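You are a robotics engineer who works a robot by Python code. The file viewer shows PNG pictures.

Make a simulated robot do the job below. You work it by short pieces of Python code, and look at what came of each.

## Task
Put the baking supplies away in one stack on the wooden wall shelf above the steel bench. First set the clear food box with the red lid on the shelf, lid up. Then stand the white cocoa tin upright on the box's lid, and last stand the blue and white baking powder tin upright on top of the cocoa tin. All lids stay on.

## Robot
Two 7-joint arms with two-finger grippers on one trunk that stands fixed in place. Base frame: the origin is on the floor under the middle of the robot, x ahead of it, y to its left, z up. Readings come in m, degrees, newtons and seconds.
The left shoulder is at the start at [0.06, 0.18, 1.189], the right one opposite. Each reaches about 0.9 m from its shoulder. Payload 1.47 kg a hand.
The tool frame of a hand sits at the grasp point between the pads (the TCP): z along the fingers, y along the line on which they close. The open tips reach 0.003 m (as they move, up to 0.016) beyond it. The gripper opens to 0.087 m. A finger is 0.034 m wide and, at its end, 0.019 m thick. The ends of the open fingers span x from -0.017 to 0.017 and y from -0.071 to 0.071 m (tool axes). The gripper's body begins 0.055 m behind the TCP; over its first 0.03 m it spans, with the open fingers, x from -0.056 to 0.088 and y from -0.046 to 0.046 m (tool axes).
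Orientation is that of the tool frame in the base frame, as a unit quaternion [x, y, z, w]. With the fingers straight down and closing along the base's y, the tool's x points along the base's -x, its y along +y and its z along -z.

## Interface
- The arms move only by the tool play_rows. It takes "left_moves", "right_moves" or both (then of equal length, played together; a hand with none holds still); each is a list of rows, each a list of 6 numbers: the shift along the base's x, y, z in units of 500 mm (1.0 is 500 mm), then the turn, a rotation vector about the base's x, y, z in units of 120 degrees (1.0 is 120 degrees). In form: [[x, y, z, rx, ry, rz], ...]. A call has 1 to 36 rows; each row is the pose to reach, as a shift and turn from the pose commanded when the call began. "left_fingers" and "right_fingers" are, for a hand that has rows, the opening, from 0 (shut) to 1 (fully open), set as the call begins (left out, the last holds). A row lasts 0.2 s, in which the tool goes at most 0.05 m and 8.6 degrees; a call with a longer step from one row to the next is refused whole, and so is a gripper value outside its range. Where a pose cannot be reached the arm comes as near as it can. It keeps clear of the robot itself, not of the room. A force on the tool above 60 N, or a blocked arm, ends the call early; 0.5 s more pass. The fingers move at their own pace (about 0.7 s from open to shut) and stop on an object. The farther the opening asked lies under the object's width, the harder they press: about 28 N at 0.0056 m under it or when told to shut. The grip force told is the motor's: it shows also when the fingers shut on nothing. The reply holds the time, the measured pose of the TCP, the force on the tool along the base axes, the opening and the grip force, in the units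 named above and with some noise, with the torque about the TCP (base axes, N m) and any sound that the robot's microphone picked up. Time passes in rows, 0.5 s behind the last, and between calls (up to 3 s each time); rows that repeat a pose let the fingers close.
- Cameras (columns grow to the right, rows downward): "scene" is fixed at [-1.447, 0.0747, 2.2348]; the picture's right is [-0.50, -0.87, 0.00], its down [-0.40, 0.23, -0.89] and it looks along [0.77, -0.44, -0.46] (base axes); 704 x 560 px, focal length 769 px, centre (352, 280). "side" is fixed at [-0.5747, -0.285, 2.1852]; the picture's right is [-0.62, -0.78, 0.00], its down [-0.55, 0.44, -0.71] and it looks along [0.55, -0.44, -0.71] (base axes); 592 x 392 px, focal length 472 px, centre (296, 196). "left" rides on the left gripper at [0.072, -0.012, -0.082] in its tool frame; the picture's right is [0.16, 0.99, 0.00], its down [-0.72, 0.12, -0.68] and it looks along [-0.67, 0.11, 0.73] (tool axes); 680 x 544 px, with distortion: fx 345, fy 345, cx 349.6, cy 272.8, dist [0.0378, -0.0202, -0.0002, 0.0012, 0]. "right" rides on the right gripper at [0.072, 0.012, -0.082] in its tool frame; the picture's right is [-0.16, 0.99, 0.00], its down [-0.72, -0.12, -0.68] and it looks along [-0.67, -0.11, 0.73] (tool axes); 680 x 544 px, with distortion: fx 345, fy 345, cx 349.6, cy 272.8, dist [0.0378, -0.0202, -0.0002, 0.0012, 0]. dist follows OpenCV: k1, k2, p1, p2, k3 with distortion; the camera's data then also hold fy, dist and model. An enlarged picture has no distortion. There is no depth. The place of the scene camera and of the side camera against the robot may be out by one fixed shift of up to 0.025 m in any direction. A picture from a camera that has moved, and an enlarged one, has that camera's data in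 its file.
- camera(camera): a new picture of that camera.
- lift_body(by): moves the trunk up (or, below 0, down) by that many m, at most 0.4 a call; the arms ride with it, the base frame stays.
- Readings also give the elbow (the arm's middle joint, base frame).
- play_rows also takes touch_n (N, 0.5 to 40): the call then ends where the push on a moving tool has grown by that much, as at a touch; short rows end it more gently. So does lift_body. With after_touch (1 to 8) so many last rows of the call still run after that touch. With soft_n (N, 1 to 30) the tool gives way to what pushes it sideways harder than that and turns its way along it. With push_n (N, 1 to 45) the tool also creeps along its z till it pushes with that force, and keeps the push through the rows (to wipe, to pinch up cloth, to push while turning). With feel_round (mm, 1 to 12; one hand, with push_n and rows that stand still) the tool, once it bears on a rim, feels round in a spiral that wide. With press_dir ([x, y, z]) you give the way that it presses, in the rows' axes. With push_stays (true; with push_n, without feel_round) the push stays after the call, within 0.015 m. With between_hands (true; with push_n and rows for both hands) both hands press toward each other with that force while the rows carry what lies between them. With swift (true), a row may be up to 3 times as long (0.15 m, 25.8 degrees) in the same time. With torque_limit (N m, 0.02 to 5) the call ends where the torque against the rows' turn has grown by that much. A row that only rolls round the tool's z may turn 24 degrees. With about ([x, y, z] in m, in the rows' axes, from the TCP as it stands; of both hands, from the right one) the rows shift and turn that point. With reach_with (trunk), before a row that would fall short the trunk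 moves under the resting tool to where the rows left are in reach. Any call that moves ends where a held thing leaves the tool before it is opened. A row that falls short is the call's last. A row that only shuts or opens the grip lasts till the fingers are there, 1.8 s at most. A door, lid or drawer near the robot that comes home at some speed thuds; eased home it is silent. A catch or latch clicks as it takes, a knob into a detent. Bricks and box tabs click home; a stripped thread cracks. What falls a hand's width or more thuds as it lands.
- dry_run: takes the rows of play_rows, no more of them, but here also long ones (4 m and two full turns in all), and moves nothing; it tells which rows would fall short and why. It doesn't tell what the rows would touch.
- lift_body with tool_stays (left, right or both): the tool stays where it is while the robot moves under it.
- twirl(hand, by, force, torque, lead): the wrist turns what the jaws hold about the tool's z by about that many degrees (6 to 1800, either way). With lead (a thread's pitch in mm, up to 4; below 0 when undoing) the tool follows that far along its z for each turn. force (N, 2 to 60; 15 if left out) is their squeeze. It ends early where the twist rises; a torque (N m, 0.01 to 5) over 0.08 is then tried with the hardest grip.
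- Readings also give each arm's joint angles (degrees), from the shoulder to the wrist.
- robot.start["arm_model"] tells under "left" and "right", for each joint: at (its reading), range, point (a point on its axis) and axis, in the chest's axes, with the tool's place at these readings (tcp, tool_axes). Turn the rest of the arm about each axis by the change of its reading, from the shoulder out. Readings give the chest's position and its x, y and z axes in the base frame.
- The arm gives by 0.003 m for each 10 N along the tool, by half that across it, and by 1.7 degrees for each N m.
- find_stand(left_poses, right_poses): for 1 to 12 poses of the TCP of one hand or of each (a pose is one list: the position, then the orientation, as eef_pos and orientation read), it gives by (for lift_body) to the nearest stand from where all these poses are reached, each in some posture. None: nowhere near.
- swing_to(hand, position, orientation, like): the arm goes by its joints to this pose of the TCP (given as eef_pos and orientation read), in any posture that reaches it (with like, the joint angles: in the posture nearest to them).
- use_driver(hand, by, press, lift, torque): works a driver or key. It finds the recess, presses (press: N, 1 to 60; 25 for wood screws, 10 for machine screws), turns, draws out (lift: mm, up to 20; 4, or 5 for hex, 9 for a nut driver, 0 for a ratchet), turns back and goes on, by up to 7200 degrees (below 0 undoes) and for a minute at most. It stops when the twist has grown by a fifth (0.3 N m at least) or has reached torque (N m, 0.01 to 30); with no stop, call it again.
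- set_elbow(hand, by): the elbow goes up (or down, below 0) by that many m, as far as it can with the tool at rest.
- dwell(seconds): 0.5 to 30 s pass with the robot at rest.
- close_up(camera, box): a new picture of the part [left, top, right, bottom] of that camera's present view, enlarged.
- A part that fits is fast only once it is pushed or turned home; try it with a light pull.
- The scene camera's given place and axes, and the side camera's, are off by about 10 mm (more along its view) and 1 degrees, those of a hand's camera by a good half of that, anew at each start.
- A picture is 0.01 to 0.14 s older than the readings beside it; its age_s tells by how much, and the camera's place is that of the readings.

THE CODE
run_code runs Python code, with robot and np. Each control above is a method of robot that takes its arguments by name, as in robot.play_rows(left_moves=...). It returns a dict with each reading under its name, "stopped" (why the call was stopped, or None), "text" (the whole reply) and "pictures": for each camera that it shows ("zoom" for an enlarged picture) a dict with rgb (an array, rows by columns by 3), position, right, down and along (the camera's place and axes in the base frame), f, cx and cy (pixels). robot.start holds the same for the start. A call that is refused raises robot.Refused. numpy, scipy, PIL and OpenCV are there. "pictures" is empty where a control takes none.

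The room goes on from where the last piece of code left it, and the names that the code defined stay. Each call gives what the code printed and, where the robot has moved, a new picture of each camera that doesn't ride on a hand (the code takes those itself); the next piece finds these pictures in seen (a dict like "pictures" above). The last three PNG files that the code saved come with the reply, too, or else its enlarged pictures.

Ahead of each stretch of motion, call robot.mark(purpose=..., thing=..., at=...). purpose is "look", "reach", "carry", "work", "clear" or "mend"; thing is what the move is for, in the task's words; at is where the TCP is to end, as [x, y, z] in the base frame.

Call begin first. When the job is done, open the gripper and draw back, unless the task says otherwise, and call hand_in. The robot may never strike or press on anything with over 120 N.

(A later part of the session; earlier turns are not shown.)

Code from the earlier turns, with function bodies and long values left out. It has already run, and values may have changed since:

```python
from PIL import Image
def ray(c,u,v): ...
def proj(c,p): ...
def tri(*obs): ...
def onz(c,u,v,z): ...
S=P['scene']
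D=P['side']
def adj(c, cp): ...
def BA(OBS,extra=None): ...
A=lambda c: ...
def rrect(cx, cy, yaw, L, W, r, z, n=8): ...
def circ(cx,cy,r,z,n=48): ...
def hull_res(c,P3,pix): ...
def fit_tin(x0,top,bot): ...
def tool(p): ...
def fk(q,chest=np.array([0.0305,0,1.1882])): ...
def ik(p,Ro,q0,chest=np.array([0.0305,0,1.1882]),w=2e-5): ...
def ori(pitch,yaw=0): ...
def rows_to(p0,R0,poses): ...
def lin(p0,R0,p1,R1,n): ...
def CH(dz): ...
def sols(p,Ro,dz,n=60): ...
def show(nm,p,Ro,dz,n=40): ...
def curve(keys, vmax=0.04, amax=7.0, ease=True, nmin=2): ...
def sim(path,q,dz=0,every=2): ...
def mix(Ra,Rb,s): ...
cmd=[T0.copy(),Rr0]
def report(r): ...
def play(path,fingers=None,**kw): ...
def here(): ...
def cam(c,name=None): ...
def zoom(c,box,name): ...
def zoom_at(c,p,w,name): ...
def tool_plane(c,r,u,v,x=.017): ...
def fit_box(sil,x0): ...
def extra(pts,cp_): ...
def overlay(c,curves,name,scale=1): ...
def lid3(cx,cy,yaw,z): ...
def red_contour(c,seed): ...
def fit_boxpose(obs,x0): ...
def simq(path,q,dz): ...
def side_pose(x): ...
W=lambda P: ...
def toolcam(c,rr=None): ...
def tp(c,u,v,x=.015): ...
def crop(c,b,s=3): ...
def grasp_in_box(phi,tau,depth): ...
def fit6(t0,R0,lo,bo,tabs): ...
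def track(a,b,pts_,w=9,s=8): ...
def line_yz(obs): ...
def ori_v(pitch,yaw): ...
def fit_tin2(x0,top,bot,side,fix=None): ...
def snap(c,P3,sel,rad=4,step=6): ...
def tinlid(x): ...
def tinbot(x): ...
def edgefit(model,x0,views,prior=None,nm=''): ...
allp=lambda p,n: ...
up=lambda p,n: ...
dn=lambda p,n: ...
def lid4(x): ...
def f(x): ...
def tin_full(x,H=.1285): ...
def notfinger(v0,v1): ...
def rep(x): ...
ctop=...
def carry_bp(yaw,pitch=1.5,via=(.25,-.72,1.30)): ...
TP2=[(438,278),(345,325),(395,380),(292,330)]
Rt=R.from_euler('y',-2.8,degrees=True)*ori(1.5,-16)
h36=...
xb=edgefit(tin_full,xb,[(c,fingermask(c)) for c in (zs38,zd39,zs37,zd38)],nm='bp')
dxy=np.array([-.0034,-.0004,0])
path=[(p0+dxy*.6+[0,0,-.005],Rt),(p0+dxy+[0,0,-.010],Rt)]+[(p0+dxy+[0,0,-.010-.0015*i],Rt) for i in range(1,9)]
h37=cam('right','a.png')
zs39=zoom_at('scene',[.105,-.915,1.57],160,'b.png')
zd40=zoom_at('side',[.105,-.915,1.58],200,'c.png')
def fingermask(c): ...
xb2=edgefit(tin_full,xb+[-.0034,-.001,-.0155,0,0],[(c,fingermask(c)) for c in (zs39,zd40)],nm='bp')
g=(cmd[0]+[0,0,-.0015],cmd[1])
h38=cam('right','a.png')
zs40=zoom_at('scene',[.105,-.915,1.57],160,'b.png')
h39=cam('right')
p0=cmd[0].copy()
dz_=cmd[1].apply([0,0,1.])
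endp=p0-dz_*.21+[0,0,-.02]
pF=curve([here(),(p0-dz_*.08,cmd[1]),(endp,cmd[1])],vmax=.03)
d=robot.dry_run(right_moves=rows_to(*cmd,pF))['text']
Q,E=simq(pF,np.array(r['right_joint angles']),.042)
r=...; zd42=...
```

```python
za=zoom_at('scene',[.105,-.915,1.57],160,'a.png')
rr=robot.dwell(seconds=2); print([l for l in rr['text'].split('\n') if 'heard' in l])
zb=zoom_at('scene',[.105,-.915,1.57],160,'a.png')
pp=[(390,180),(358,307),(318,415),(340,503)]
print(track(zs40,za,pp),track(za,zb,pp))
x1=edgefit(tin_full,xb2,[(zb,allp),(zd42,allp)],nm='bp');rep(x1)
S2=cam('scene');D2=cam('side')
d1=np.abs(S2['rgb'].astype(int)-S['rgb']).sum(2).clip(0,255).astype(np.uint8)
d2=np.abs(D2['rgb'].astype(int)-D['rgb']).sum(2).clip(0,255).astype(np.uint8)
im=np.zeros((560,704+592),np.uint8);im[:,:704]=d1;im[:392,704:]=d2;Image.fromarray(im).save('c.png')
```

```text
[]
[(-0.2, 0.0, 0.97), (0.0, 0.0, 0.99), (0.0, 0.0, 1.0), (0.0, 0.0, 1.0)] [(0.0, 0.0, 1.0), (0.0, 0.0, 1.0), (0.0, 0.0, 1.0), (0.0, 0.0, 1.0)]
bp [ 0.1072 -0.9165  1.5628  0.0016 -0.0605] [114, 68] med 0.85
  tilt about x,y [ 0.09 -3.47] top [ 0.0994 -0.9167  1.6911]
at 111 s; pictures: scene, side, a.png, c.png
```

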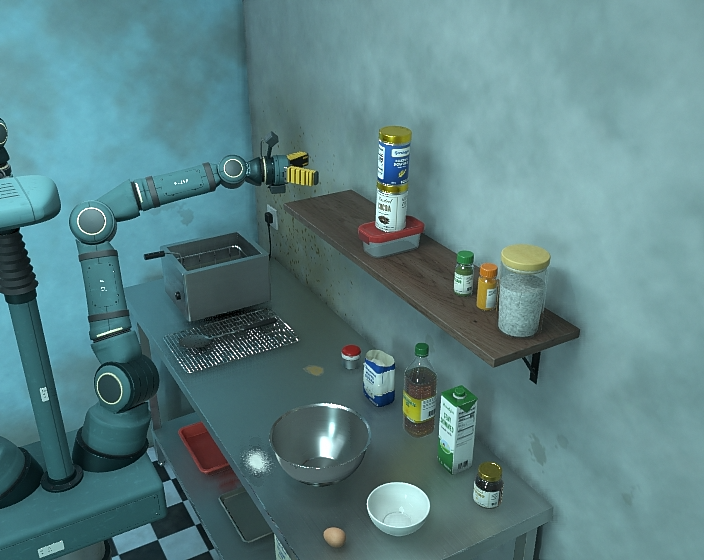

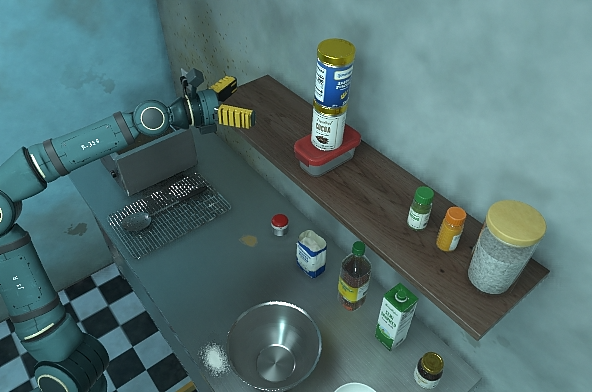

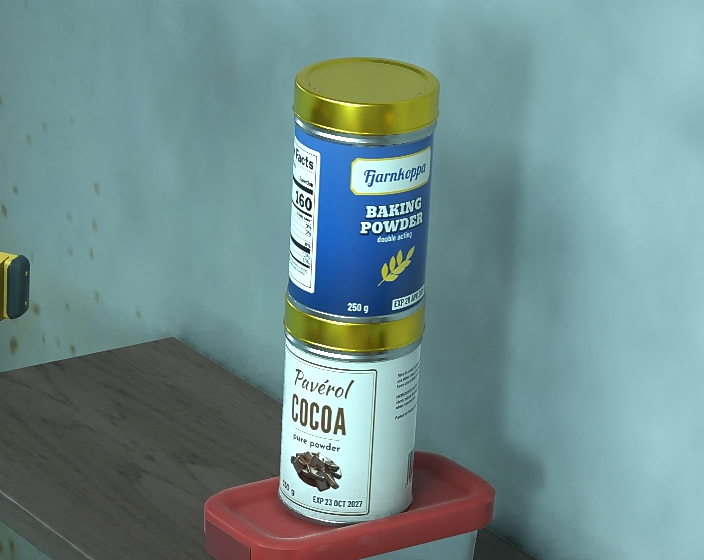

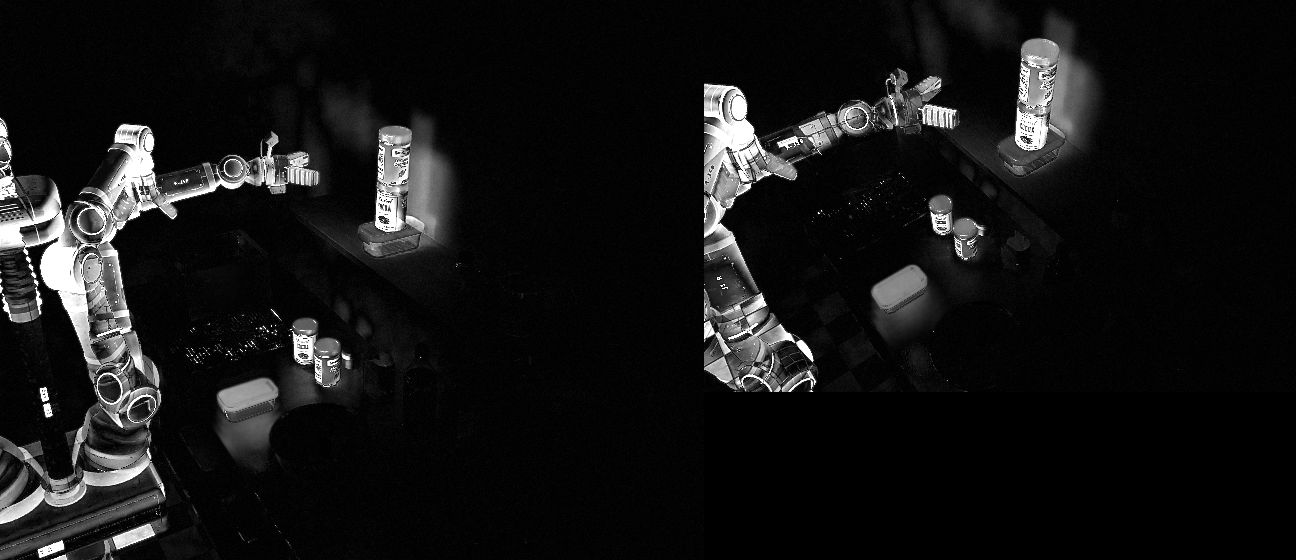

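Request:
hand_in()

```text
Handed in.
```

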